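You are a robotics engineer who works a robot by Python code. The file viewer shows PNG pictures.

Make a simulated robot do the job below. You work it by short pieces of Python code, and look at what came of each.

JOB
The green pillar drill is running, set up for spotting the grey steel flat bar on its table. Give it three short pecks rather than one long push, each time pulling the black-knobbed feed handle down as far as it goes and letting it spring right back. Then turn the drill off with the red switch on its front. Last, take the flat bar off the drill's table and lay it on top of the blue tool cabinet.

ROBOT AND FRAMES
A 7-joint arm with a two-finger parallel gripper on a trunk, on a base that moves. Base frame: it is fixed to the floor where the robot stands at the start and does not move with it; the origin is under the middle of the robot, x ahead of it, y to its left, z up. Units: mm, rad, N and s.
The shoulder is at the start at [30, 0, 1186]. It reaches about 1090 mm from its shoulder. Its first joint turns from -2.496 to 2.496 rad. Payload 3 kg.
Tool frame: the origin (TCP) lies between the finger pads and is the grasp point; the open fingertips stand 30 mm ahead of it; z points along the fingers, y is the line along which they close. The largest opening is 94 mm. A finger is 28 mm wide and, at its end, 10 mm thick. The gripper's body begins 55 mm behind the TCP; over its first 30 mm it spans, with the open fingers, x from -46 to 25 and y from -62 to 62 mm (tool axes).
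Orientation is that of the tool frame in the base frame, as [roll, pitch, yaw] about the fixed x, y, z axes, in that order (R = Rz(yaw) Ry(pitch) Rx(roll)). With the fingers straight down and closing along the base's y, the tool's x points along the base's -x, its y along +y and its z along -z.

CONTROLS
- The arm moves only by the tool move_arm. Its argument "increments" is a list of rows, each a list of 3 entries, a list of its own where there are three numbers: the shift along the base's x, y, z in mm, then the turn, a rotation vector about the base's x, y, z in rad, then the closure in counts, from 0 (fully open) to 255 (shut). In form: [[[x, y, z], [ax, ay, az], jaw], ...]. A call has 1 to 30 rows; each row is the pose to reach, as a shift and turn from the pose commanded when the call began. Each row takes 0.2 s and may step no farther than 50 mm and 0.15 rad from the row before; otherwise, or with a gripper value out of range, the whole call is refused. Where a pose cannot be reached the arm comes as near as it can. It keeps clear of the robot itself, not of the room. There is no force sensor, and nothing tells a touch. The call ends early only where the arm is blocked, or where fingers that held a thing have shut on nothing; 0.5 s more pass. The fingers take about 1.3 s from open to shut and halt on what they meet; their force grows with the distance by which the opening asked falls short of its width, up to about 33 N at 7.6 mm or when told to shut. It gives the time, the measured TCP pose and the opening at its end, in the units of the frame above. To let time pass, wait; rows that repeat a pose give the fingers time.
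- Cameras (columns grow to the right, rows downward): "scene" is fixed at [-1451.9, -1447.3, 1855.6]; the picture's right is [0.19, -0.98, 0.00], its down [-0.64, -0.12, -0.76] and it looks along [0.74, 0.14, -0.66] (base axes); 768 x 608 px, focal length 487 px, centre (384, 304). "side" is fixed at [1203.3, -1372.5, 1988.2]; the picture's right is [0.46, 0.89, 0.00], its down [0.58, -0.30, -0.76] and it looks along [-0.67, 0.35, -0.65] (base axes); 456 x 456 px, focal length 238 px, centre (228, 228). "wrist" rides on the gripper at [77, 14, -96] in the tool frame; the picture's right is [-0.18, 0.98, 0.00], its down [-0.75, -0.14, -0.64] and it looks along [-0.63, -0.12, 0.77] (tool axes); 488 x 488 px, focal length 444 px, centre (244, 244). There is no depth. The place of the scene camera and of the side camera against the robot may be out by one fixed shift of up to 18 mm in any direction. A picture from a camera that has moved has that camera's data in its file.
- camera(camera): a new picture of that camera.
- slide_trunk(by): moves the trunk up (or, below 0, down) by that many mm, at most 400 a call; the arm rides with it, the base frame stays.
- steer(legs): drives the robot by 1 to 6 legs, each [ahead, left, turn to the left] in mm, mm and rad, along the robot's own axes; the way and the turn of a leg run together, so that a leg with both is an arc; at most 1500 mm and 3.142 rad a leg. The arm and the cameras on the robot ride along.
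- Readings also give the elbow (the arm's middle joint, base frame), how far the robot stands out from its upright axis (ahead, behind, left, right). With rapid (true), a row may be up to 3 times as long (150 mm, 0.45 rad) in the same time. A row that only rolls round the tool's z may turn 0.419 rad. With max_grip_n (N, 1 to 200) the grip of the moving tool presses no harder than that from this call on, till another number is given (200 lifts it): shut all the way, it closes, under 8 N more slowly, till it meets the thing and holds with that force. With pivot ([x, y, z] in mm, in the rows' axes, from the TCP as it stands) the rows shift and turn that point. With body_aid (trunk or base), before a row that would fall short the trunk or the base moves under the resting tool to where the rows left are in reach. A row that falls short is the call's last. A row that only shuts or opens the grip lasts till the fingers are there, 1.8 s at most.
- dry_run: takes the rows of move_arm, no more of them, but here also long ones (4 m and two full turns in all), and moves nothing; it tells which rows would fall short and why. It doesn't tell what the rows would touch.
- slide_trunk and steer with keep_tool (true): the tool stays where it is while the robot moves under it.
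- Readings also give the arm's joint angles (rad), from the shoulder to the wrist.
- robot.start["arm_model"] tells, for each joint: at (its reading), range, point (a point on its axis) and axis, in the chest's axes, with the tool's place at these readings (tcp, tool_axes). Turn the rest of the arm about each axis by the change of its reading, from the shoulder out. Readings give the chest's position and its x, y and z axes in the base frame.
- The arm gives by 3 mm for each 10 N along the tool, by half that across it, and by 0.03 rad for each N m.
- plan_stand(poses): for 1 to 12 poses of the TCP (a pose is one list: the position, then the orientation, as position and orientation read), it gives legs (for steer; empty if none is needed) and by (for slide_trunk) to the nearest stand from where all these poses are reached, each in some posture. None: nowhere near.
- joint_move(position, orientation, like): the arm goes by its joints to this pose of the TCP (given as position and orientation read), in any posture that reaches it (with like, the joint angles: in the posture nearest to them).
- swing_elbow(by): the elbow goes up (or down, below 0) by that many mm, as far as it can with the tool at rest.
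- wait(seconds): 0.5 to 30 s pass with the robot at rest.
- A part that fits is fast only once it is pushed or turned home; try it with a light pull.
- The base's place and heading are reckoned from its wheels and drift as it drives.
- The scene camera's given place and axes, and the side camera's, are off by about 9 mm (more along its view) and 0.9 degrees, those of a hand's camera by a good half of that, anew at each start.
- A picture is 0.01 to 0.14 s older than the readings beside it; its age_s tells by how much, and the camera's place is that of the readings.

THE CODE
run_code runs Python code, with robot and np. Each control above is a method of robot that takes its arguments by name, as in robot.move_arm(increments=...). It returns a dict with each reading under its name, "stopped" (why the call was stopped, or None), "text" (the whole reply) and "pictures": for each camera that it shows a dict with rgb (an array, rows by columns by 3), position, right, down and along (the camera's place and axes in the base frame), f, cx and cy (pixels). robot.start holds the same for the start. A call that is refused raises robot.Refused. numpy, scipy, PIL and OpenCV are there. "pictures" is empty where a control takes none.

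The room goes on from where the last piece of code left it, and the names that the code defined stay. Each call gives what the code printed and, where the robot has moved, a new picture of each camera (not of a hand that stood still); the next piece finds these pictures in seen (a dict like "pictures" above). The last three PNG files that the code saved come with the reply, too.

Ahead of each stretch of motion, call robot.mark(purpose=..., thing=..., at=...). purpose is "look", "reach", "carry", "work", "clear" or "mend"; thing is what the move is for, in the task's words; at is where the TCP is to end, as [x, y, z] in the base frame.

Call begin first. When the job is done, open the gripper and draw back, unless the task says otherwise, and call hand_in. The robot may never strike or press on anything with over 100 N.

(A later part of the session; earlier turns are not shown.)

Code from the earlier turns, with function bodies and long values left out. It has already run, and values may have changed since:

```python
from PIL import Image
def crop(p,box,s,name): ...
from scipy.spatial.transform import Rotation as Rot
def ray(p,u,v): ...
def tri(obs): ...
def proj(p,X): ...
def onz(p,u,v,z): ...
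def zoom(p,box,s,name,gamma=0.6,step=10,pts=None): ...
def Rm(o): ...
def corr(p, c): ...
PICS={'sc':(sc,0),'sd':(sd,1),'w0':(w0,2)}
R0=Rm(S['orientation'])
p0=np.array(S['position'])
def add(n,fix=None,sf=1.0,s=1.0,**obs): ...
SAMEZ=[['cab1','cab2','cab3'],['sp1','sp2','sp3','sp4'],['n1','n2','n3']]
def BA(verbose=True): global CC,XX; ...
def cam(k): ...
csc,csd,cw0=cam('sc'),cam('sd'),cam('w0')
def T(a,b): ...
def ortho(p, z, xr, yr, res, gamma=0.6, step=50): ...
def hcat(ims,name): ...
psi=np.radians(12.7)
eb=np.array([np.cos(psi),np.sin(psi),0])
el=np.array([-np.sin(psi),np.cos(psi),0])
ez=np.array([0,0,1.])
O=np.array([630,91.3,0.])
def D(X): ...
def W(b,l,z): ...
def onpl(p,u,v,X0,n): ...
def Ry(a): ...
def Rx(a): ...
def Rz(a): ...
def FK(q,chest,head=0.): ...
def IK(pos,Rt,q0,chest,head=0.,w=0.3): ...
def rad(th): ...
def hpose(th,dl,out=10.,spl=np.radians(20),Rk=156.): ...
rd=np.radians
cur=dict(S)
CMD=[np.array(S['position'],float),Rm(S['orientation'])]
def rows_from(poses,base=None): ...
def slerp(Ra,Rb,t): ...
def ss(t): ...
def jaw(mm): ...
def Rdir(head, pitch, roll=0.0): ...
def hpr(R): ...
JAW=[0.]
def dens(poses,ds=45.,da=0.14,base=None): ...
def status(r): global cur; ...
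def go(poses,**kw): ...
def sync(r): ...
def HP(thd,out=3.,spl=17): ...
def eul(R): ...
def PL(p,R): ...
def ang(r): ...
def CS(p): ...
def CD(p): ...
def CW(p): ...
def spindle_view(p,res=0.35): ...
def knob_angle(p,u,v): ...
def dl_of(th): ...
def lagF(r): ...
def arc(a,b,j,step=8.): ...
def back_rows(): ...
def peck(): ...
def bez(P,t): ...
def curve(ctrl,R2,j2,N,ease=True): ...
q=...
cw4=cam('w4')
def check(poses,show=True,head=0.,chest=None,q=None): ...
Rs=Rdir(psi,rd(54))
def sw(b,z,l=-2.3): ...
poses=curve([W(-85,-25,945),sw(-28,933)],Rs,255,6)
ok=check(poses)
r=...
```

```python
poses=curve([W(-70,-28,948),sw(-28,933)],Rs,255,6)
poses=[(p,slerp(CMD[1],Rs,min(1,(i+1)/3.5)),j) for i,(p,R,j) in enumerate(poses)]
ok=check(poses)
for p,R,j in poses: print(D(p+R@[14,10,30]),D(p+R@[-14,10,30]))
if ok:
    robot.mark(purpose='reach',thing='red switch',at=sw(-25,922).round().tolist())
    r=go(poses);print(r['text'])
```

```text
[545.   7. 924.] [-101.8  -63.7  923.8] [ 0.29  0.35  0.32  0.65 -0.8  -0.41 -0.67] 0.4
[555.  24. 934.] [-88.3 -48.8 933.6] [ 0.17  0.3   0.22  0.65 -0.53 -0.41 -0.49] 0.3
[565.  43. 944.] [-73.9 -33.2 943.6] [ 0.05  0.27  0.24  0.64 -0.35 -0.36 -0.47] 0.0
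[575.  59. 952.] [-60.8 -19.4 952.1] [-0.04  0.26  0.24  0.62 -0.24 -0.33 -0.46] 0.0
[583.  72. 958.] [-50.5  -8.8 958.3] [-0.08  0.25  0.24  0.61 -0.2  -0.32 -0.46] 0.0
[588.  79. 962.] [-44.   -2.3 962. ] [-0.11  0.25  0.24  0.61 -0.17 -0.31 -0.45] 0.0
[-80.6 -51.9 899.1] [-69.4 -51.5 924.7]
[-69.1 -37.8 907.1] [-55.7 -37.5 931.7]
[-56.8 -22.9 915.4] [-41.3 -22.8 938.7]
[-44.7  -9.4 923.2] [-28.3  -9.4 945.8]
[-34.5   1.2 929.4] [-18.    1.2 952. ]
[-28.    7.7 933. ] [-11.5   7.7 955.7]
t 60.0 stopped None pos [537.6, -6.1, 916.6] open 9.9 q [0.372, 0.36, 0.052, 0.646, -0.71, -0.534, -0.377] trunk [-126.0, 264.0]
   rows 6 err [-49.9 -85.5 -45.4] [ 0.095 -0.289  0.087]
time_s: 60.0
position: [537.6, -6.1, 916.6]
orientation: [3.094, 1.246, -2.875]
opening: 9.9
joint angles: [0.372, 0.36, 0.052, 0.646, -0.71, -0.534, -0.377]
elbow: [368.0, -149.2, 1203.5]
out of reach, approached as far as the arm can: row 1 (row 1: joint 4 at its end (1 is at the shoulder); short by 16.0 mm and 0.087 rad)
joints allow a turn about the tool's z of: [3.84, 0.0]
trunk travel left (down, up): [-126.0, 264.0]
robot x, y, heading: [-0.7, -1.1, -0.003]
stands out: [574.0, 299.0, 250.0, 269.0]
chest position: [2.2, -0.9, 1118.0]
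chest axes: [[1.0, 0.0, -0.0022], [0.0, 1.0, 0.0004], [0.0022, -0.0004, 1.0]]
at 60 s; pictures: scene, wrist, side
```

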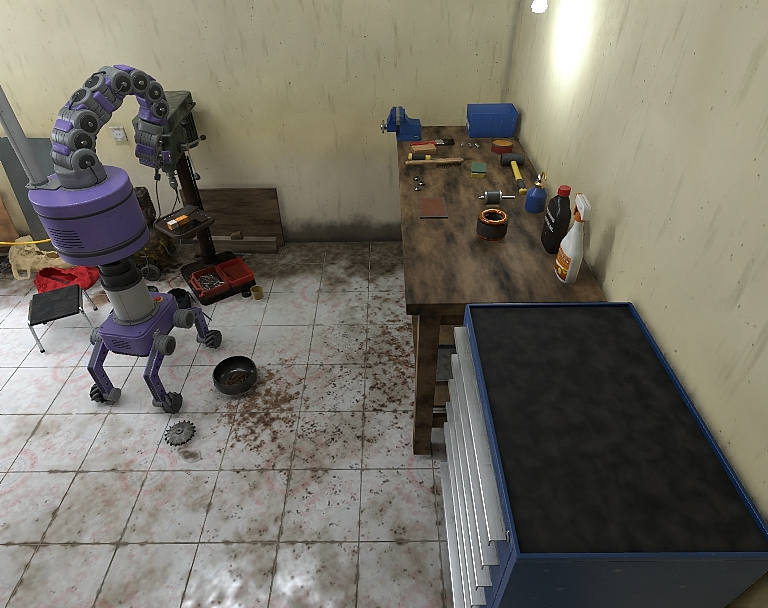

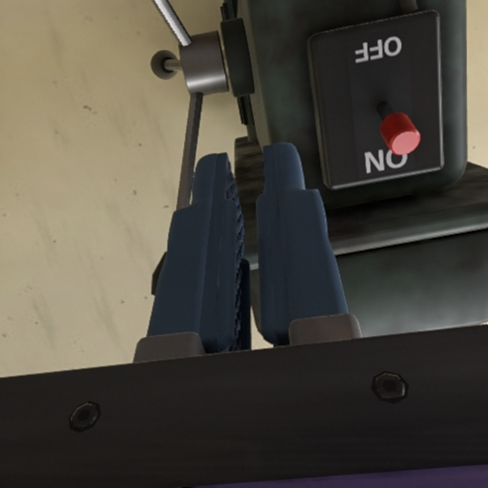

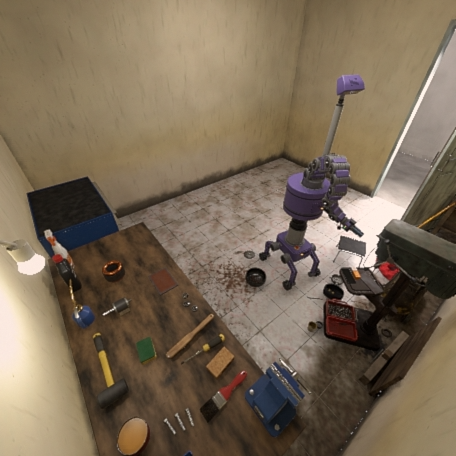

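```python
sync(r);JAW[0]=jaw(r['opening'])
def go(poses,**kw):
    poses=dens(poses,49.,0.148)
    r=robot.move_arm(increments=rows_from(poses),**kw)
    CMD[0],CMD[1]=np.array(poses[-1][0]),poses[-1][1];JAW[0]=poses[-1][2]
    status(r)
    ep=np.array(r['position'])-CMD[0];er=Rot.from_matrix(Rm(r['orientation'])@CMD[1].T).as_rotvec()
    print('   rows',len(poses),'err',ep.round(1),er.round(3))
    if r['stopped'] or 'out of reach' in r['text']:
        print(r['text']);sync(r);r['stopped']=r['stopped'] or 'short'
    return r
def dry(poses):
    t=robot.dry_run(increments=rows_from(dens(poses,49.,0.148)))['text'];print(t);return 'every row' in t
Rs=Rdir(psi+rd(2),rd(52))
poses=curve([W(-55,-62,935),W(-55,-25,962),sw(-29,933)],Rs,255,6)
poses=[(p,slerp(CMD[1],Rs,min(1,(i+1)/3)),255) for i,(p,R,j) in enumerate(poses)]
ok=check(poses)
for p,R,j in poses: print(D(p+R@[14,10,30]),D(p+R@[-14,10,30]))
if ok and dry(poses+[(sw(-26,890),Rs,255)]):
    robot.mark(purpose='reach',thing='red switch',at=sw(-25,922).round().tolist())
    r=go(poses)
```

```text
[554.   3. 924.] [-93.5 -69.1 923.6] [ 0.26  0.32  0.08  0.64 -0.57 -0.47 -0.3 ] 0.0
[570.  18. 934.] [-74.4 -58.  934.3] [ 0.14  0.29  0.09  0.62 -0.44 -0.39 -0.23] 0.0
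[580.  37. 946.] [-60.7 -42.3 946.3] [ 0.04  0.26  0.09  0.61 -0.31 -0.31 -0.18] 0.0
[584.  55. 956.] [-52.6 -25.4 956. ] [-0.01  0.25  0.09  0.6  -0.26 -0.3  -0.18] 0.0
[586.  70. 961.] [-47.6 -11.4 961.2] [-0.06  0.25  0.09  0.6  -0.21 -0.3  -0.17] 0.0
[588.  79. 963.] [-44.   -2.8 962.5] [-0.08  0.25  0.09  0.6  -0.19 -0.29 -0.17] 0.0
[-73.  -57.3 898.3] [-61.2 -56.8 923.7]
[-56.7 -46.9 906.8] [-42.1 -46.3 930.6]
[-46.  -31.8 916.8] [-28.8 -31.2 938.8]
[-38.  -14.9 926.5] [-20.8 -14.3 948.6]
[-33.   -0.9 931.7] [-15.7  -0.3 953.8]
[-29.3   7.7 933. ] [-12.1   8.3 955.1]
every row is in reach
t 64.9 stopped None pos [586.4, 78.5, 963.4] open 0.0 q [-0.096, 0.243, 0.342, 0.606, -0.188, -0.274, -0.663] trunk [-126.0, 264.0]
   rows 6 err [-1.3 -0.4  0.9] [0.    0.003 0.003]
at 65 s; pictures: scene, wrist, side
```

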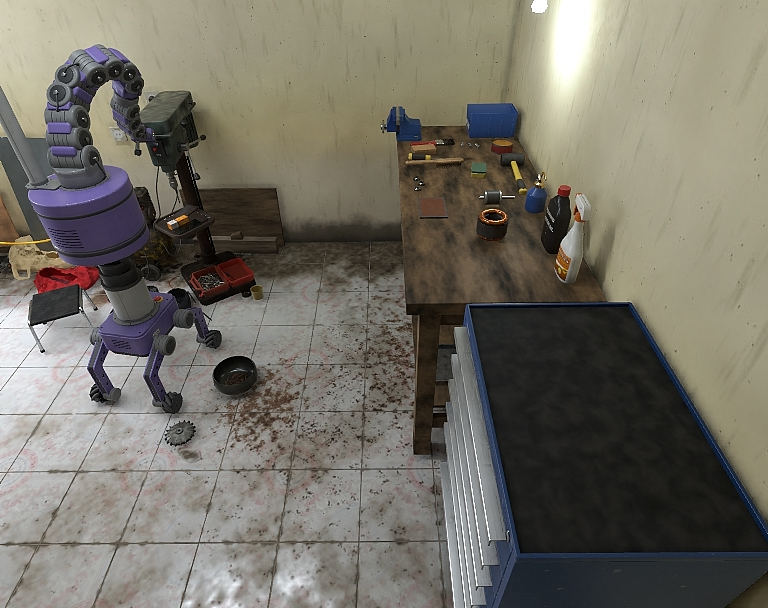

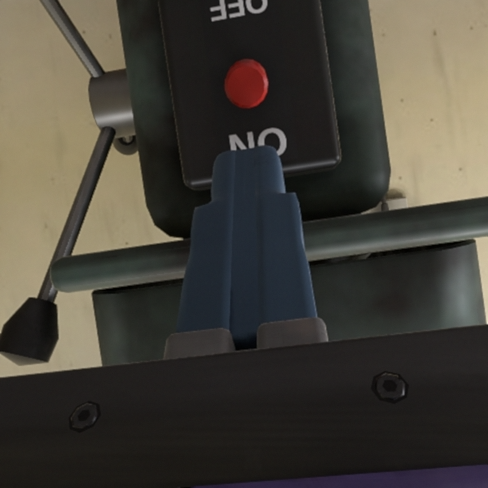

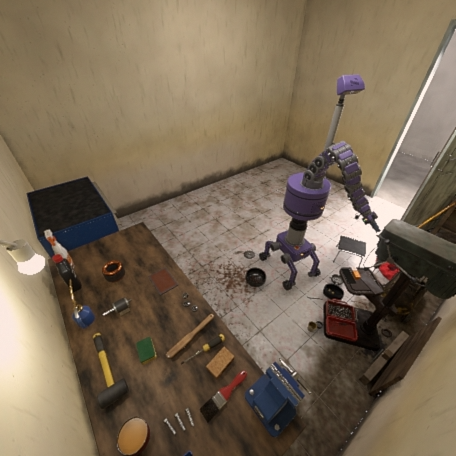

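```python
PICS['w5']=(seen['wrist'],2);cw5=cam('w5')
for n,a,b in [('tip',(406,143),(244.5,88)),('ON',(385,160),(257.5,145)),('OFF',(378,49),(238,8)),('c1',(443,167),(339,164)),('c2',(331,188),(185,188))]:
    X,e=tri([(cw4,*a),(cw5,*b)]);print(n,X,e,D(X))
print(D(np.array(cur['position'])+Rm(cur['orientation'])@[14,0,30]))
```

```text
tip [605.8  85.8 914.9] [0.2, 0.2] [-24.8  -0.  914.9]
ON [636.7  92.9 927.8] [0.9, 0.9] [  6.9   0.1 927.8]
OFF [637.1  93.6 873.3] [0.2, 0.2] [  7.4   0.7 873.3]
c1 [633.3 124.3 939.1] [0.0, 0.0] [ 10.5  31.5 939.1]
c2 [646.3  63.7 938.9] [0.4, 0.4] [  9.8 -30.5 938.9]
[-30.4  -2.3 933.9]
at 65 s; pictures: none, as the robot has not moved
```

```python
robot.mark(purpose='work',thing='red switch',at=sw(-17.5,893,0).round().tolist())
r=go([(sw(-19,925,0),Rs,255),(sw(-18,915,0),Rs,255),(sw(-19,905,0),Rs,255),(sw(-19,897,0),Rs,255),(sw(-18.5,893,0),Rs,255)])
print(D(np.array(cur['position'])+Rm(cur['orientation'])@[14,0,30]))
```

```text
t 66.2 stopped None pos [595.5, 84.2, 925.4] open 0.0 q [-0.138, 0.283, 0.367, 0.586, -0.262, -0.29, -0.639] trunk [-126.0, 264.0]
   rows 5 err [-1.9  0.8  2.9] [ 0.003 -0.004  0.005]
[-20.1   1.3 896. ]
at 66 s; pictures: scene, wrist, side
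```

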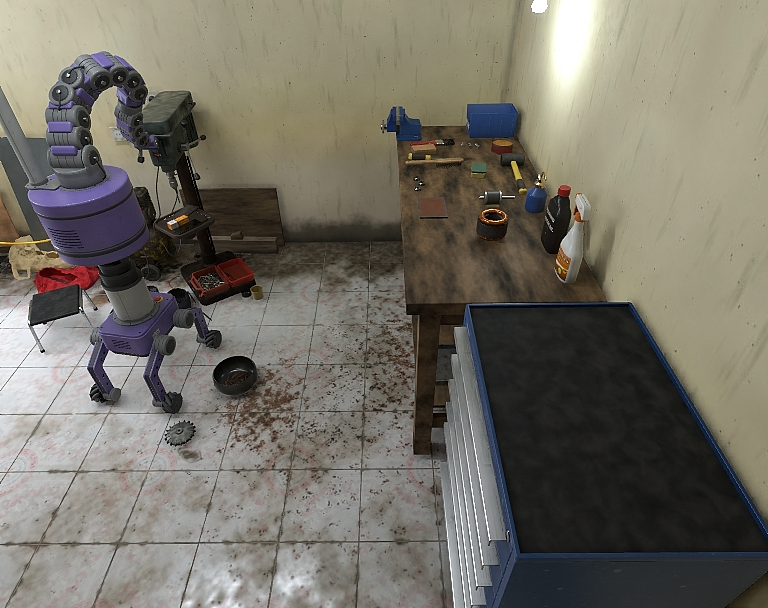

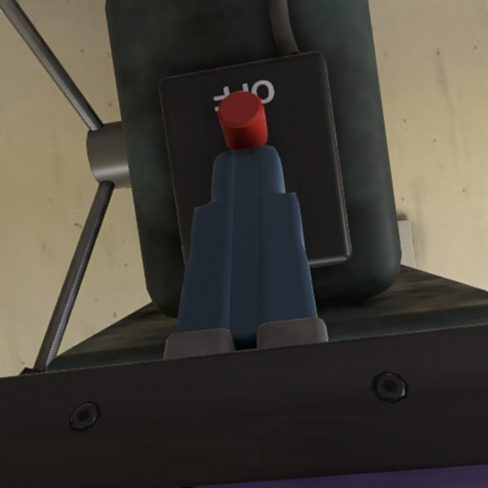

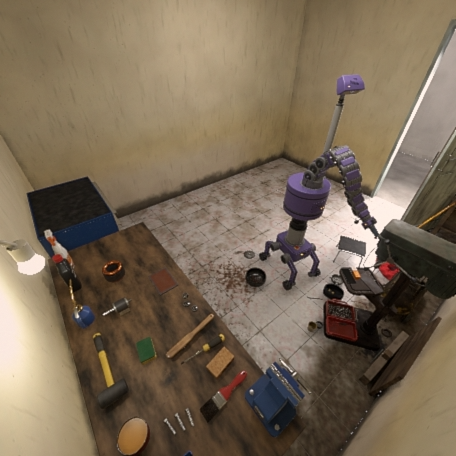

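```python
cw6=CW(seen['wrist']);print('tip now',D(onpl(cw6,240.5,107.5,O,el)))
# cord from the switch box
for uv in [(158,160),(158.3,167),(157,180),(156.5,190),(158,203),(160,215),(157,220),(153.5,226),(156,232),(168,253),(173,256),(180,248),(180.5,240)]:
    o,d=ray(csc,*uv)
    # epipolar segment in the side picture
    print(uv,[ (D(X).round().tolist(),proj(csd,X).round(1).tolist()) for X in [onpl(csc,*uv,W(0,l,0),el) for l in (0,50,100)]])
acc={k:np.mean([robot.camera(camera=k)['pictures'][k]['rgb'].astype(float) for i in range(4)],0).astype(np.uint8) for k in ('scene','side')}
zoom(dict(csc,rgb=acc['scene']),(140,160,225,265),10,'a.png')
zoom(dict(csd,rgb=acc['side']),(335,235,400,300),14,'b.png',gamma=1.0)
```

```text
tip now [  2.2   0.  877.9]
(158, 160) [([-26.0, -0.0, 857.0], [373.3, 240.7]), ([87.0, 50.0, 809.0], [390.2, 251.1]), ([199.0, 100.0, 761.0], [407.4, 261.6])]
(158.3, 167) [([-48.0, -0.0, 830.0], [368.7, 241.9]), ([64.0, 50.0, 781.0], [385.1, 252.1]), ([175.0, 100.0, 732.0], [401.6, 262.5])]
(157, 180) [([-108.0, -0.0, 790.0], [358.5, 241.5]), ([1.0, 50.0, 739.0], [373.7, 251.4]), ([109.0, 100.0, 688.0], [389.0, 261.3])]
(156.5, 190) [([-149.0, 0.0, 757.0], [351.7, 241.9]), ([-42.0, 50.0, 704.0], [366.2, 251.5]), ([65.0, 100.0, 652.0], [380.8, 261.1])]
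(158, 203) [([-180.0, 0.0, 703.0], [345.6, 244.9]), ([-74.0, 50.0, 648.0], [359.3, 254.3]), ([31.0, 100.0, 592.0], [373.1, 263.8])]
(160, 215) [([-202.0, -0.0, 649.0], [340.8, 248.2]), ([-98.0, 50.0, 591.0], [354.0, 257.6]), ([6.0, 100.0, 533.0], [367.1, 267.0])]
(157, 220) [([-250.0, -0.0, 648.0], [335.3, 245.1]), ([-148.0, 50.0, 590.0], [348.1, 254.2]), ([-46.0, 100.0, 533.0], [360.7, 263.2])]
(153.5, 226) [([-304.0, -0.0, 647.0], [329.3, 241.7]), ([-204.0, 50.0, 589.0], [341.5, 250.4]), ([-105.0, 100.0, 531.0], [353.7, 259.2])]
(156, 232) [([-301.0, 0.0, 612.0], [328.4, 244.9]), ([-202.0, 50.0, 552.0], [340.5, 253.7]), ([-102.0, 100.0, 493.0], [352.5, 262.5])]
(168, 253) [([-259.0, -0.0, 461.0], [328.0, 260.2]), ([-157.0, 50.0, 394.0], [339.6, 269.4]), ([-56.0, 100.0, 327.0], [351.1, 278.5])]
(173, 256) [([-218.0, -0.0, 414.0], [330.8, 266.6]), ([-115.0, 50.0, 345.0], [342.4, 276.0]), ([-11.0, 100.0, 276.0], [354.0, 285.3])]
(180, 248) [([-110.0, -0.0, 392.0], [341.6, 275.9]), ([-1.0, 50.0, 322.0], [354.0, 285.9]), ([108.0, 100.0, 252.0], [366.4, 295.9])]
(180.5, 240) [([-72.0, -0.0, 419.0], [346.8, 276.5]), ([38.0, 50.0, 350.0], [359.8, 286.8]), ([148.0, 100.0, 282.0], [372.6, 297.1])]
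at 69 s; pictures: a.png, b.png
```

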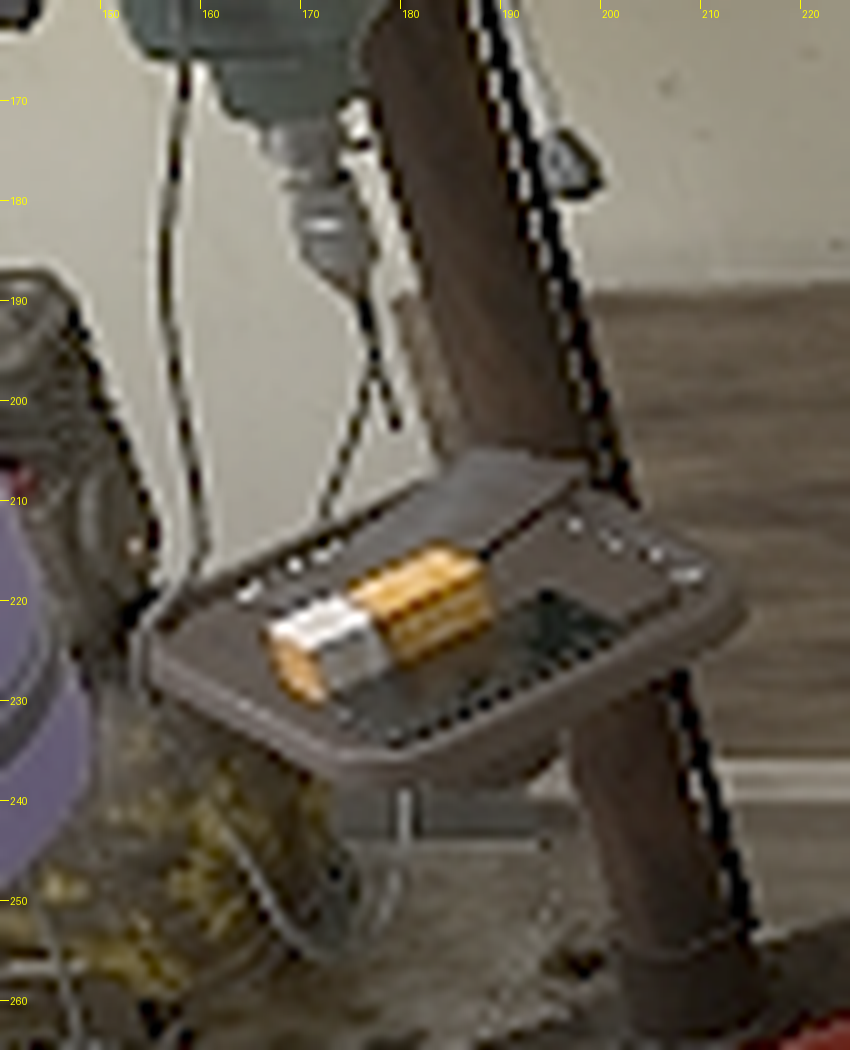

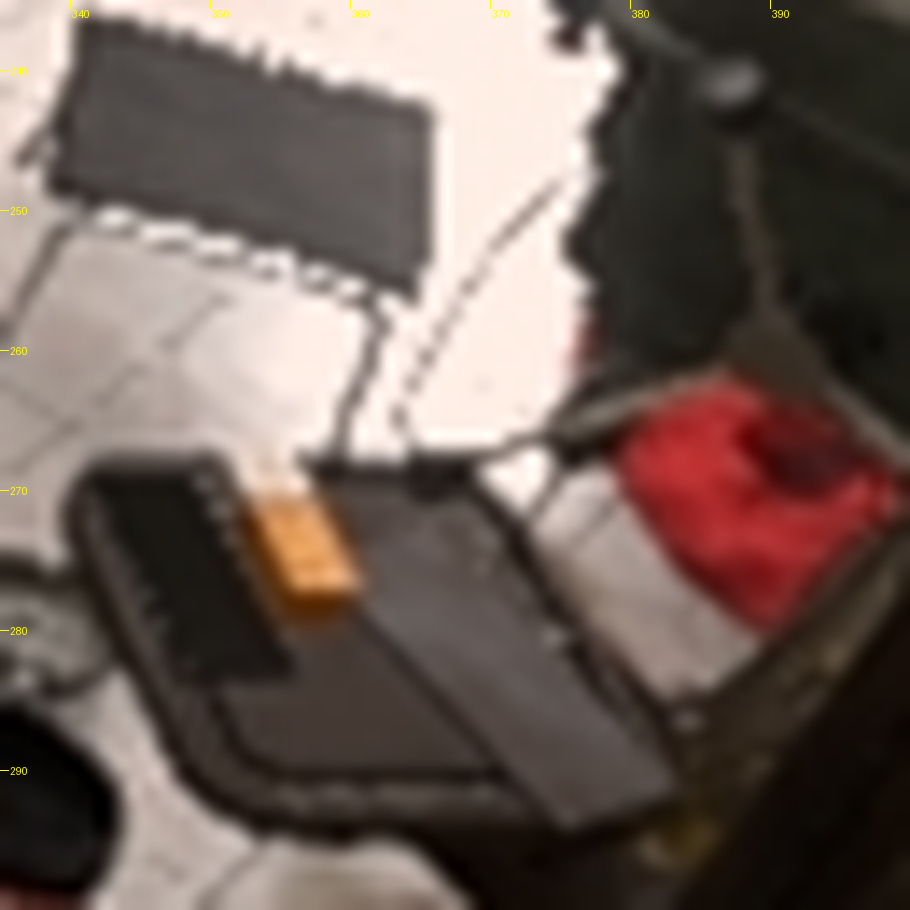

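```python
print('tip now',D(onpl(cw6,240.5,107.5,W(-25,0,0),eb)))
chl=np.array(cur['chest position'])+[0,0,-125]
for x in (640,690):
  for pit in (0,10,20,30,40,50,60):
    R=Rdir(rd(-8),rd(pit));p=np.array([x,128,486])-R@[14,0,30]
    q,e1,e2=IK(p,R,np.array([-.2,.6,0,.3,0,-.2,0]),chl);print(x,pit,p.round(),q.round(2),round(e1,1),round(e2,3))
```

```text
tip now [-25.    1.4 885.5]
640 0 [654. 126. 516.] [-0.22  0.63  0.01  0.09  0.01  0.3   0.33] 0.0 0.0
640 10 [648. 127. 518.] [-0.31  0.58  0.06  0.19 -0.08  0.16  0.41] 0.0 0.0
640 20 [643. 128. 519.] [-0.11  0.56 -0.11  0.26  2.16 -0.07 -1.74] 0.0 0.0
640 30 [637. 128. 519.] [-0.45  0.55  0.11  0.31  0.61 -0.09 -0.27] 0.0 0.0
640 40 [632. 129. 518.] [-0.42  0.56  0.06  0.34  0.49 -0.2  -0.06] 0.0 0.0
640 50 [626. 130. 516.] [-0.44  0.58  0.04  0.35  0.48 -0.29  0.02] 0.0 0.0
640 60 [621. 131. 513.] [-0.47  0.61  0.03  0.35  0.52 -0.37  0.07] 0.0 0.0
690 0 [704. 126. 516.] [-0.18  0.65  0.    0.04  0.    0.33  0.32] 21.9 0.045
690 10 [698. 127. 518.] [-0.25  0.64  0.02  0.08 -0.06  0.25  0.38] 0.0 0.0
690 20 [693. 128. 519.] [-0.42  0.6   0.12  0.17 -0.17  0.12  0.49] 0.0 0.0
690 30 [687. 128. 519.] [-0.32  0.58  0.04  0.24  1.39 -0.06 -1.04] 0.0 0.0
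690 40 [682. 129. 518.] [-0.44  0.58  0.09  0.27  0.59 -0.14 -0.22] 0.0 0.0
690 50 [676. 130. 516.] [-0.42  0.6   0.05  0.29  0.52 -0.23 -0.09] 0.0 0.0
690 60 [671. 131. 513.] [-0.43  0.63  0.03  0.29  0.53 -0.32 -0.03] 0.0 0.0
at 69 s; pictures: none, as the robot has not moved
```

```python
Rv=Rdir(rd(2),rd(27))
pv=np.array([538,72,730.])
ctrl=[CMD[0]+[-48,-11,22],np.array([530,68,880.]),pv]
poses=curve(ctrl,Rv,0,10)
poses=[(p,slerp(CMD[1],Rv,min(1,(i+1)/7)),255*(1-np.clip((i-1)/7,0,1))) for i,(p,R,j) in enumerate(poses)]
ok=check(poses)
for p,R,j in poses: print(D(p+R@[14,0,30]),D(p+R@[-14,0,30]),D(p+R@[-46,62,-55]),D(p+R@[-55,62,-90]),round(j))
if ok and dry(poses):
    robot.mark(purpose='reach',thing='grey steel flat bar',at=[670,130,518])
    r=go(poses)
```

```text
[589.  81. 926.] [-42.6  -0.6 925.7] [-0.17  0.27  0.36  0.58 -0.14 -0.27 -0.65] 0.0
[578.  79. 927.] [-53.9  -0.6 926.5] [-0.17  0.26  0.34  0.58 -0.02 -0.25 -0.67] 0.0
[566.  76. 922.] [-65.8  -0.6 922.3] [-0.18  0.26  0.32  0.58  0.08 -0.24 -0.68] 0.0
[555.  74. 911.] [-76.7  -0.6 910.7] [-0.2   0.26  0.31  0.58  0.17 -0.22 -0.69] 0.0
[547.  72. 891.] [-85.5  -0.4 890.8] [-0.22  0.27  0.3   0.57  0.24 -0.21 -0.69] 0.0
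[541.  71. 863.] [-91.6  -0.2 862.9] [-0.25  0.29  0.3   0.56  0.29 -0.2  -0.68] 0.0
[537.  71. 829.] [-95.    0.1 829. ] [-0.29  0.32  0.3   0.54  0.34 -0.18 -0.67] 0.0
[536.  71. 792.] [-96.    0.6 792.5] [-0.32  0.36  0.33  0.52  0.24 -0.19 -0.61] 0.0
[537.  71. 758.] [-95.3   1.  757.7] [-0.37  0.39  0.35  0.5   0.15 -0.19 -0.53] 0.0
[538.  72. 730.] [-94.    1.4 730. ] [-0.42  0.42  0.37  0.48  0.08 -0.19 -0.45] 0.0
[-29.4  -0.3 895.3] [-10.9  -0.4 916.2] [-53.5  61.  996.9] [ -73.7   60.7 1026.9] 255
[-42.7  -0.6 895.4] [-22.9  -1.3 915.2] [-58.4  60.9 998.6] [ -76.7   61.1 1029.7] 255
[-56.5  -0.8 890.5] [-35.5  -2.3 909. ] [-63.8  60.5 994.7] [ -80.2   61.1 1026.9] 219
[-69.4  -0.8 878.4] [-47.3  -3.1 895.5] [-68.3  60.1 983.1] [ -82.6   61.  1016.3] 182
[-80.2  -0.8 858.1] [-57.2  -3.8 873.8] [-70.8  59.5 962.7] [-82.9  60.7 996.7] 146
[-88.4  -0.5 829.9] [-64.6  -4.3 844.2] [-70.6  58.8 934. ] [-80.5  60.2 968.7] 109
[-93.9  -0.1 795.9] [-69.3  -4.7 808.6] [-67.7  58.1 898.9] [-75.5  59.5 934.2] 73
[-94.8   0.4 759.4] [-70.3  -4.3 772.1] [-68.7  58.5 862.4] [-76.5  60.  897.6] 36
[-94.2   0.8 724.7] [-69.7  -3.8 737.4] [-68.1  59.  827.6] [-75.8  60.4 862.9] 0
[-92.9   1.2 696.9] [-68.4  -3.4 709.6] [-66.7  59.3 799.9] [-74.5  60.8 835.2] 0
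every row is in reach
t 72.5 stopped None pos [536.9, 72.4, 730.9] open 93.7 q [-0.431, 0.415, 0.4, 0.487, 0.073, -0.194, -0.499] trunk [-126.0, 264.0]
   rows 10 err [-1.1  0.4  0.9] [-0.001  0.002  0.   ]
at 72 s; pictures: scene, wrist, side
```

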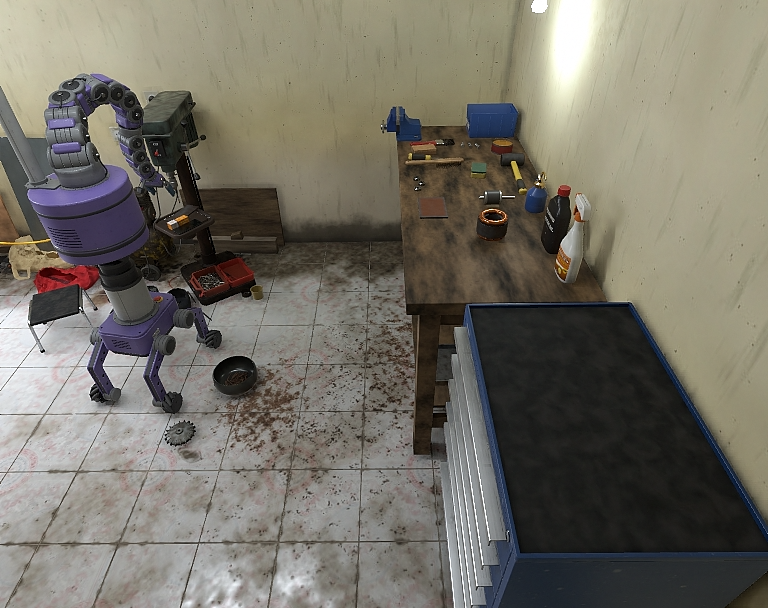

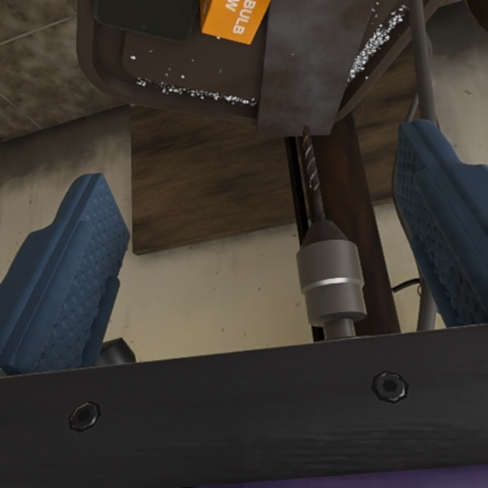

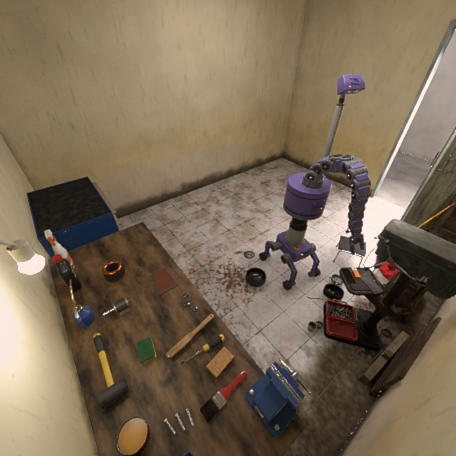

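```python
PICS['w7']=(seen['wrist'],2)
ims=[seen['wrist']]+[robot.camera(camera='wrist')['pictures']['wrist'] for i in range(2)]
hcat([Image.fromarray(((p['rgb'][115:260,285:345]/255.)**.6*255).astype(np.uint8)).resize((300,725),Image.LANCZOS) for p in ims],'a.png')
robot.mark(purpose='reach',thing='grey steel flat bar',at=[670,130,518])
r=robot.slide_trunk(by=-122);status(r);sync(r);print(r['chest position'])
```

```text
t 74.6 stopped None pos [537.5, 72.9, 609.4] open 93.7 q [-0.438, 0.412, 0.415, 0.487, 0.077, -0.194, -0.525] trunk [-4.0, 386.0]
[2.5, 0.7, 998.2]
at 75 s; pictures: scene, wrist, side, a.png
```

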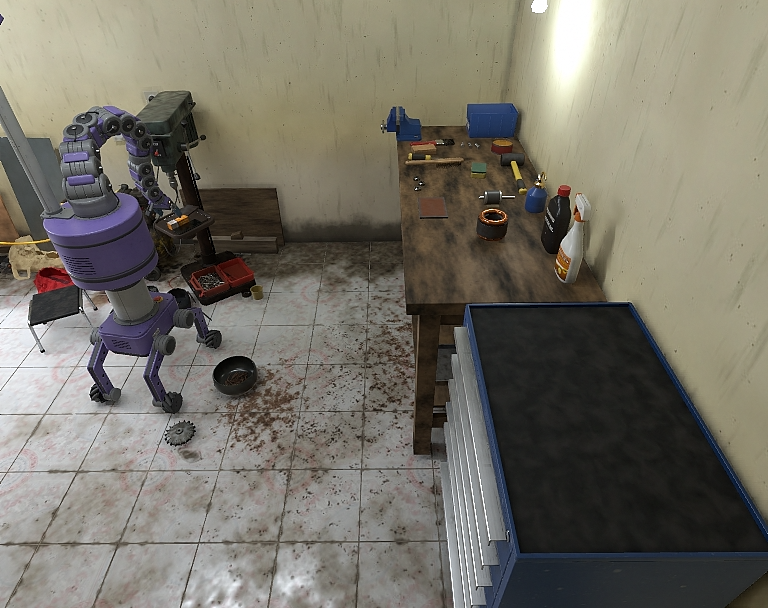

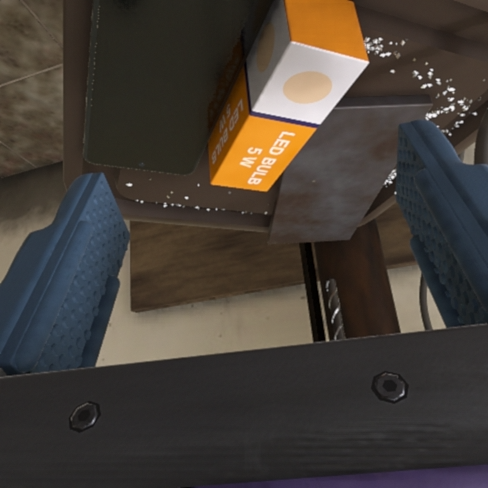

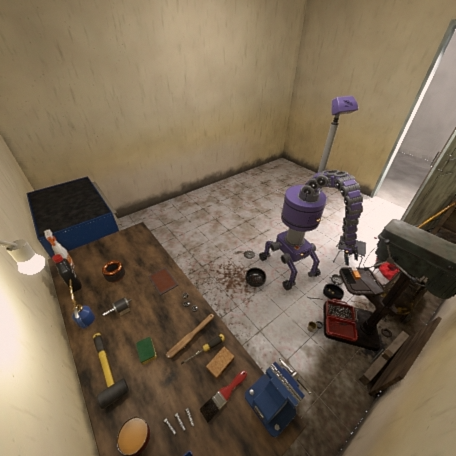

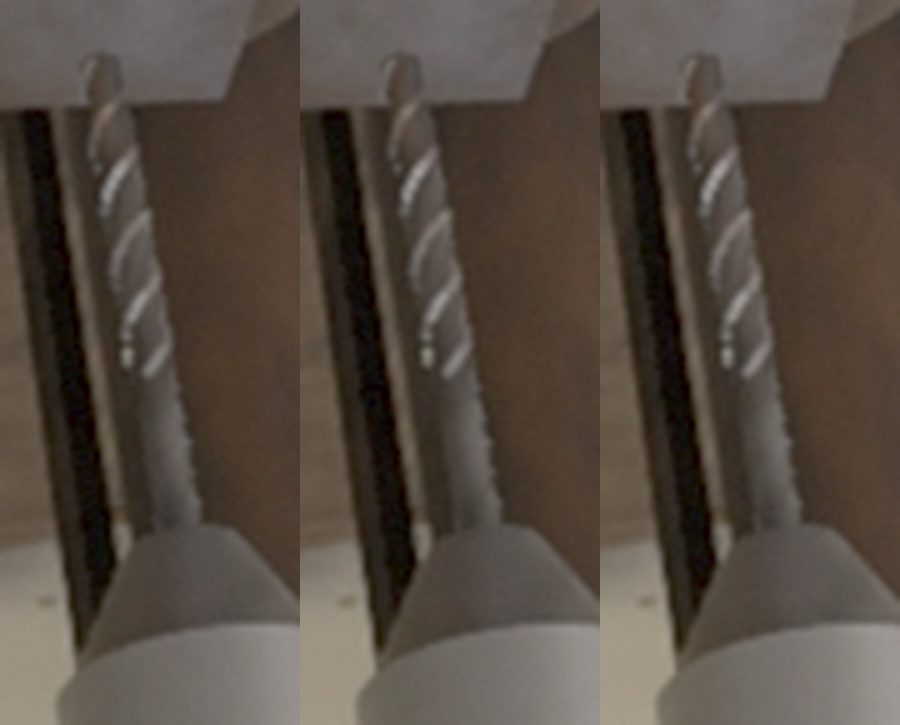

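```python
PICS['w8']=(seen['wrist'],2);cw7,cw8=cam('w7'),cam('w8')
zoom(cw8,(190,0,488,290),4,'a.png',step=20,gamma=0.55)
zoom(cw7,(180,0,460,160),4,'b.png',step=20,gamma=0.55)
zoom(cw8,(380,70,460,130),12,'c.png',step=10,gamma=0.5)
```

```text
at 75 s; pictures: a.png, b.png, c.png
```

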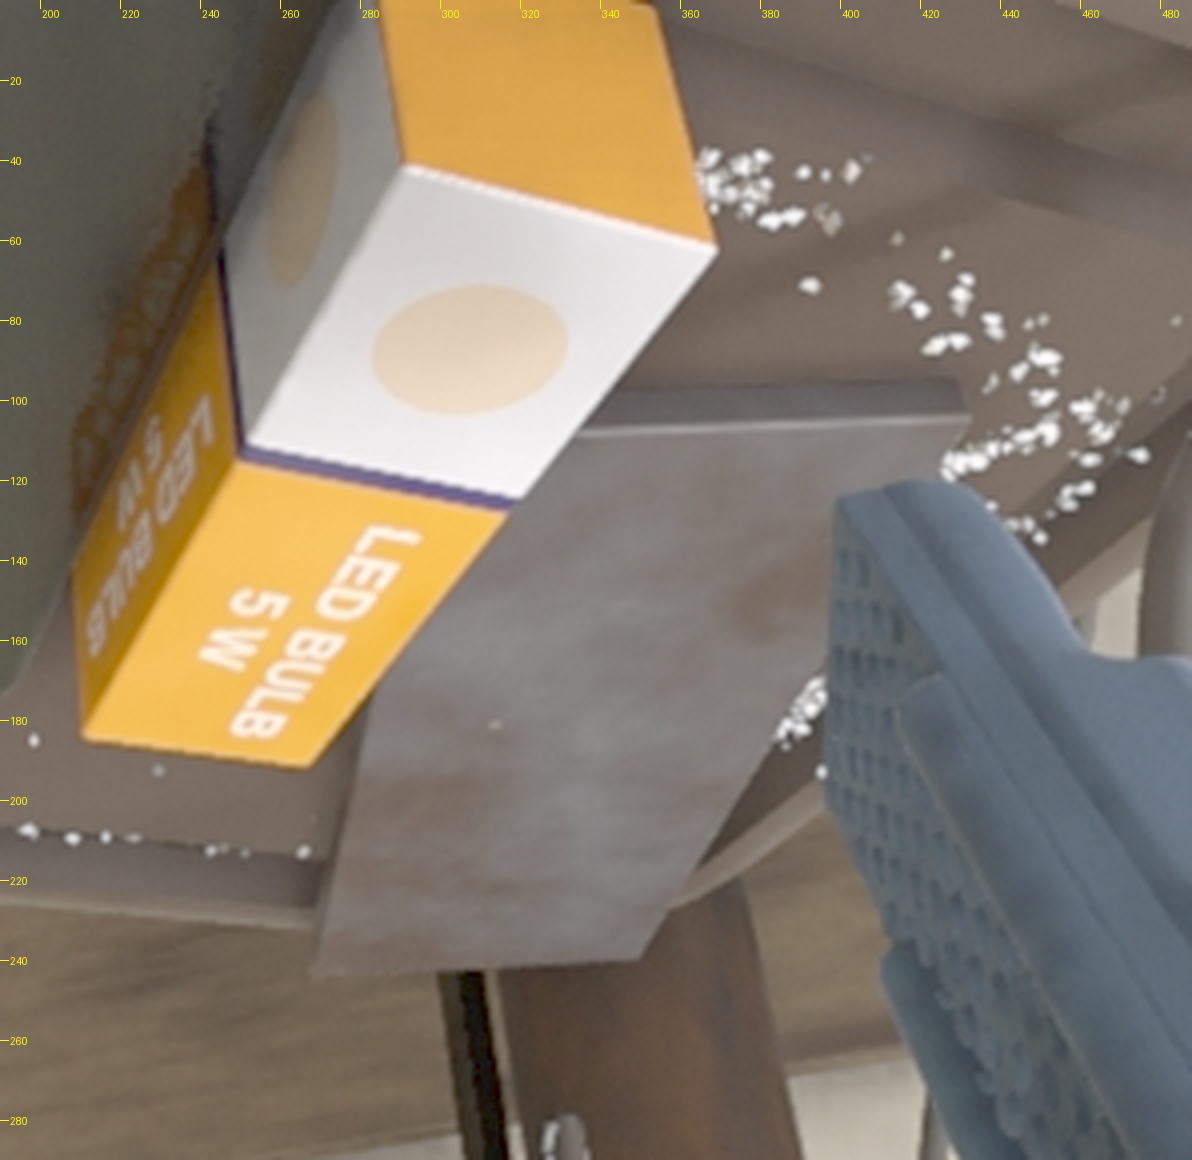

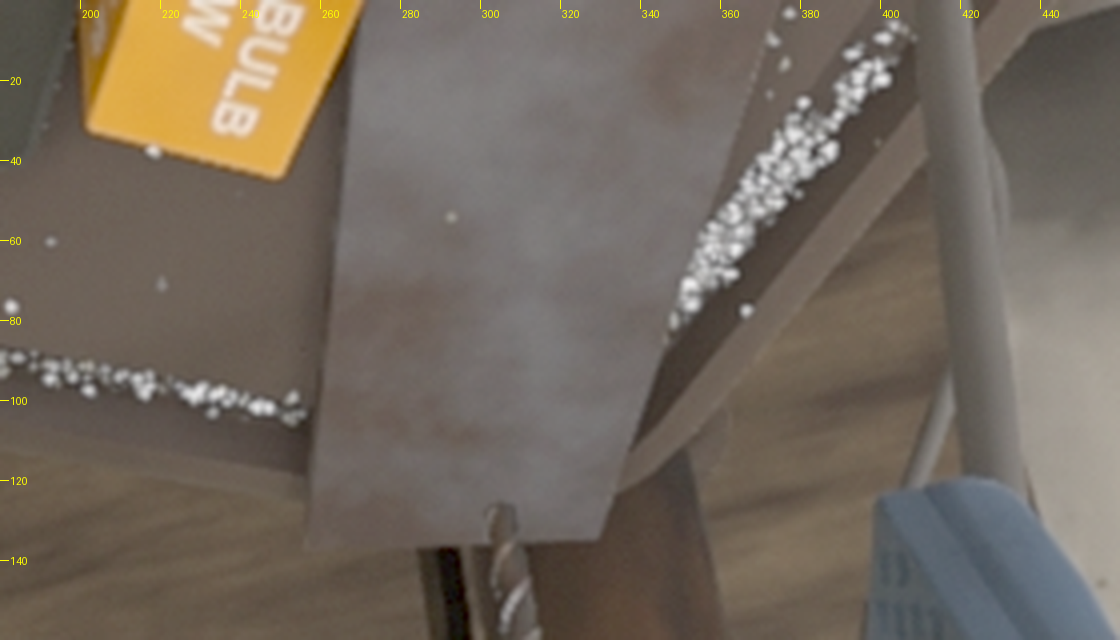

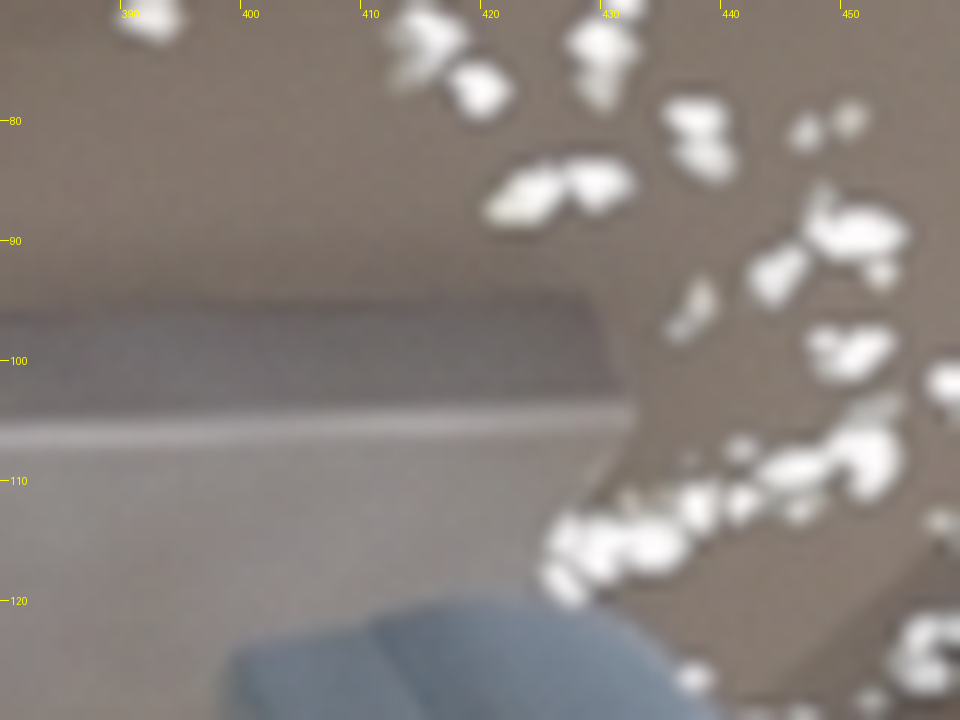

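```python
add('barFR',sc=(199,206.3),sd=(375.5,294.3),w7=(256.3,137),w8=(268,243.8))
add('barFL',sc=(187.5,204.8),sd=(383.7,291.5),w7=(329.8,134.7),w8=(350,239.5))
add('spot',w7=(292.8,54),w8=(313.8,181),s=0.5)
add('boxFR',w7=(201.5,32.3),w8=(210.5,184),sc=(188.3,217),s=0.8)
add('boxFL',w7=(250.3,44.7),w8=(267.3,191.7),sc=(183.5,214.2),s=0.8)
add('chip1',w7=(192.8,60.2),w8=(198.5,185),s=0.5)
add('chip2',w7=(220.4,71),w8=(229.5,192.5),s=0.5)
add('chip3',w7=(366.7,77.5),w8=(395.7,193),s=0.6)
add('bit',w7=(305,126),w8=(331.3,279),sc=(179.7,203.3))
add('swtip',w4=(406,143),w5=(244.5,88),sc=(154.3,149.6))
add('swON',w4=(385,160),w5=(257.5,145),sc=(155.5,144.2))
add('swOFF',w4=(378,49),w5=(238,8),sc=(158.6,154.8))
add('C',sc=(203,137.3),sd=(413,280),w2=(232.5,107),w3=(155.5,74),w4=(165,65))
SAMEZ+=[['barFR','barFL','spot'],['chip1','chip2']]
CC_old=CC.copy()
BA(['barFR','barFL','spot','boxFR','boxFL','chip1','chip2','chip3','bit','swtip','C','cab1','cab2','cab3','wf1','wf2','wf3','wf4','f1','f2'])
csc,csd,cw7,cw8=cam('sc'),cam('sd'),cam('w7'),cam('w8')
zt=XX['spot'][2]
NL=onz(cw8,432.8,104.7,zt);print('NL',NL,onz(cw8,335,108.5,zt))
for dz in (5,6,8,10): print(dz,proj(cw8,NL-[0,0,dz]))
print('right edge',onz(cw7,267.5,25,zt),onz(cw7,256.3,137,zt),onz(cw8,283.5,175,zt),onz(cw8,268,243.8,zt))
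print('left edge',onz(cw7,370,12,zt),onz(cw7,329.8,134.7,zt),onz(cw8,350,239.5,zt))
zb=XX['boxFL'][2]
print('box',[onz(cw8,*uv,zb) for uv in [(290.5,40.5),(369.3,62.3),(267.3,191.7),(210.5,184)]])
```

```text
[[-4.2036  2.0669 10.8654  0.0143 -0.0069  0.0143]
 [ 8.711   2.6809 -0.7627  0.0072  0.0008 -0.003 ]
 [-1.9891 -1.3791 -0.9158  0.0029 -0.0045 -0.0092]] 20.716892117635563
cab1 [ -392.1 -1466.6   973.6] {'sc': [0.2, 0.0], 'sd': [0.5, -0.0]}
cab2 [ -311.  -1912.1   973.5] {'sc': [-0.2, 0.1], 'sd': [-0.4, -0.0]}
cab3 [-1054.9 -1587.2   973.4] {'sc': [0.0, -0.0], 'sd': [0.1, -0.3]}
f1 [ 655.   -11.8 1102.9] {'sc': [-0.1, 0.1], 'sd': [-0.2, 0.3]}
f2 [ 655.1   92.5 1102.6] {'sc': [0.0, -0.0], 'sd': [-0.4, 0.2]}
wf1 [ 641.1   -7.2 1102.5] {'w0': [0.2, -0.3]}
wf2 [ 668.3   -7.5 1102.1] {'w0': [0.5, 0.3]}
wf3 [ 640.8   87.4 1102.3] {'w0': [-0.3, -0.1]}
wf4 [ 668.3   87.6 1102. ] {'w0': [-0.3, 0.4]}
C [935.2  15.2 846.8] {'sc': [-0.4, 0.6], 'sd': [0.2, -0.0], 'w2': [0.4, 1.3], 'w3': [-0.2, -0.8], 'w4': [-0.8, 0.3]}
barFR [802.9  67.2 497.1] {'sc': [0.1, 0.2], 'sd': [0.1, -0.2], 'w7': [0.1, 0.1], 'w8': [-0.1, 0.1]}
barFL [814.9 143.6 497.2] {'sc': [0.2, -0.4], 'sd': [0.2, -0.2], 'w7': [0.0, -0.8], 'w8': [-0.1, -0.1]}
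spot [700.6 108.1 497.2] {'w7': [-0.2, 0.0], 'w8': [0.1, -0.0]}
boxFR [643.5  43.6 523.6] {'w7': [-0.1, 0.4], 'w8': [-0.1, -0.6], 'sc': [-0.1, -0.3]}
boxFL [657.2  75.8 526.6] {'w7': [-0.2, -0.5], 'w8': [0.5, 0.7], 'sc': [0.3, 0.3]}
chip1 [697.4  25.5 489.9] {'w7': [0.0, 0.0], 'w8': [-0.0, -0.0]}
chip2 [713.7  45.8 489.9] {'w7': [-0.1, -0.0], 'w8': [0.1, 0.0]}
chip3 [749.  175.3 489.4] {'w7': [0.2, -0.0], 'w8': [-0.1, 0.0]}
bit [699.5 108.9 571.2] {'w7': [0.2, -0.2], 'w8': [-0.3, -0.2], 'sc': [-0.0, -0.3]}
swtip [605.4  85.7 914.5] {'w4': [-0.3, 0.3], 'w5': [0.1, -0.4], 'sc': [-0.0, -0.4]}
NL [634.7 173.6 497.2] [626.  118.5 497.2]
5 [430.69078858  97.72212834]
6 [430.26245321  96.34402101]
8 [429.40986838  93.60095215]
10 [428.56268826  90.87527215]
right edge [668.8  90.  497.2] [802.6  67.2 497.2] [687.4  87.1 497.2] [802.5  67.3 497.2]
left edge [672.2 167.1 497.2] [816.4 143.6 497.2] [815.3 143.7 497.2]
box [array([547.8,  92.9, 526.6]), array([564.7, 124. , 526.6]), array([656.2,  75.5, 526.6]), array([639.3,  44.3, 526.6])]
at 75 s; pictures: none, as the robot has not moved
```

```python
hb=np.arctan2(-(90-67.2)-(173.6-143.6),(802.6-668.8)+(815.8-634.7));print(np.degrees(hb))
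es=np.array([np.cos(hb),np.sin(hb),0]);et=np.array([-np.sin(hb),np.cos(hb),0])
BW=(NL-[668.8,90,497])@et;print('width',BW)
OB=NL-et*BW/2;OB[2]=0
def Bc(X): X=np.array(X)-OB;return np.array([X@es,X@et,X[2]]).round(1)
def BWd(s,t,z): return OB+s*es+t*et+z*ez
print('bit',Bc(XX['bit']),'far',Bc(XX['barFR']),Bc(XX['barFL']))
BOX=np.array([onz(cw8,*uv,zb) for uv in [(290.5,40.5),(369.3,62.3),(267.3,191.7),(210.5,184)]]);print([Bc(b) for b in BOX])
tr=np.array([(158.5,166),(157.4,178),(156.5,187),(157,195),(158.6,205),(160,214),(159.5,217),(157,220),(153.7,225)])
tt=np.linspace(0,len(tr)-1,400);trd=np.c_[np.interp(tt,range(len(tr)),tr[:,0]),np.interp(tt,range(len(tr)),tr[:,1])]
for c,uvs in ((cw7,[(415,5),(421,60),(428,120),(428,310)]),(csd,[(375,248),(370,253),(366.5,258),(363.5,264)]),(cw8,[(485,125),(484,155)])):
    for uv in uvs:
        rs=[tri([(c,*uv),(csc,*t)]) for t in trd];i=np.argmin([x[1][0] for x in rs]);print(uv,rs[i],Bc(rs[i][0]))
zoom(CD(seen['side']),(325,215,385,295),13,'a.png',pts=[CMD[0]+CMD[1]@t for t in ([25,-62,-55],[-46,-62,-55],[25,-62,-85],[-46,-62,-85],[77,14,-96],[0,0,-135])])
zoom(csd,(378,180,425,228),20,'b.png',pts=[p0+R0@t for t in ([25,-62,-55],[-46,-62,-55],[25,-62,-85],[-46,-62,-85],[-46,62,-55],[-46,62,-85],[-46,0,-55],[-46,0,-85],[77,14,-96],[0,0,-135])])
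zoom(csc,(120,55,175,112),18,'c.png',pts=[p0+R0@t for t in ([25,-62,-55],[25,62,-55],[-46,-62,-55],[25,-62,-85],[-46,-62,-85],[-46,62,-55],[-46,0,-55],[77,14,-96],[0,0,-135])])
```

```text
-9.518373050548178
width 76.81013948791725
bit [ 74.6 -14.7 571.2] far [183.5 -38.7 497.1] [182.7  38.6 497.2]
[array([-72.4, -55.6, 526.6]), array([-60.8, -22.1, 526.6]), array([ 37.4, -54.8, 526.6]), array([ 25.9, -88.4, 526.6])]
(415, 5) (array([590.6, 161.5, 591.5]), [0.1, 0.1]) [-41.5  19.2 591.5]
(421, 60) (array([593.9, 157.6, 624.1]), [0.0, 0.0]) [-37.6  15.9 624.1]
(428, 120) (array([598.1, 154.5, 655.8]), [0.1, 0.1]) [-32.9  13.5 655.8]
(428, 310) (array([621.9, 141.2, 737.2]), [0.1, 0.1]) [ -7.3   4.3 737.2]
(375, 248) (array([624.7, 119.5, 790.2]), [0.1, 0.1]) [ -0.9 -16.6 790.2]
(370, 253) (array([602.1, 143.4, 707. ]), [0.1, 0.1]) [-27.2   3.2 707. ]
(366.5, 258) (array([593.2, 154.3, 638.7]), [0.1, 0.1]) [-37.7  12.5 638.7]
(363.5, 264) (array([590. , 167.2, 559.9]), [0.1, 0.1]) [-43.   24.7 559.9]
(485, 125) (array([583.5, 168.6, 550.8]), [0.0, 0.0]) [-49.7  25.  550.8]
(484, 155) (array([592. , 168.7, 559.7]), [0.0, 0.0]) [-41.3  26.5 559.7]
at 75 s; pictures: a.png, b.png, c.png
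```

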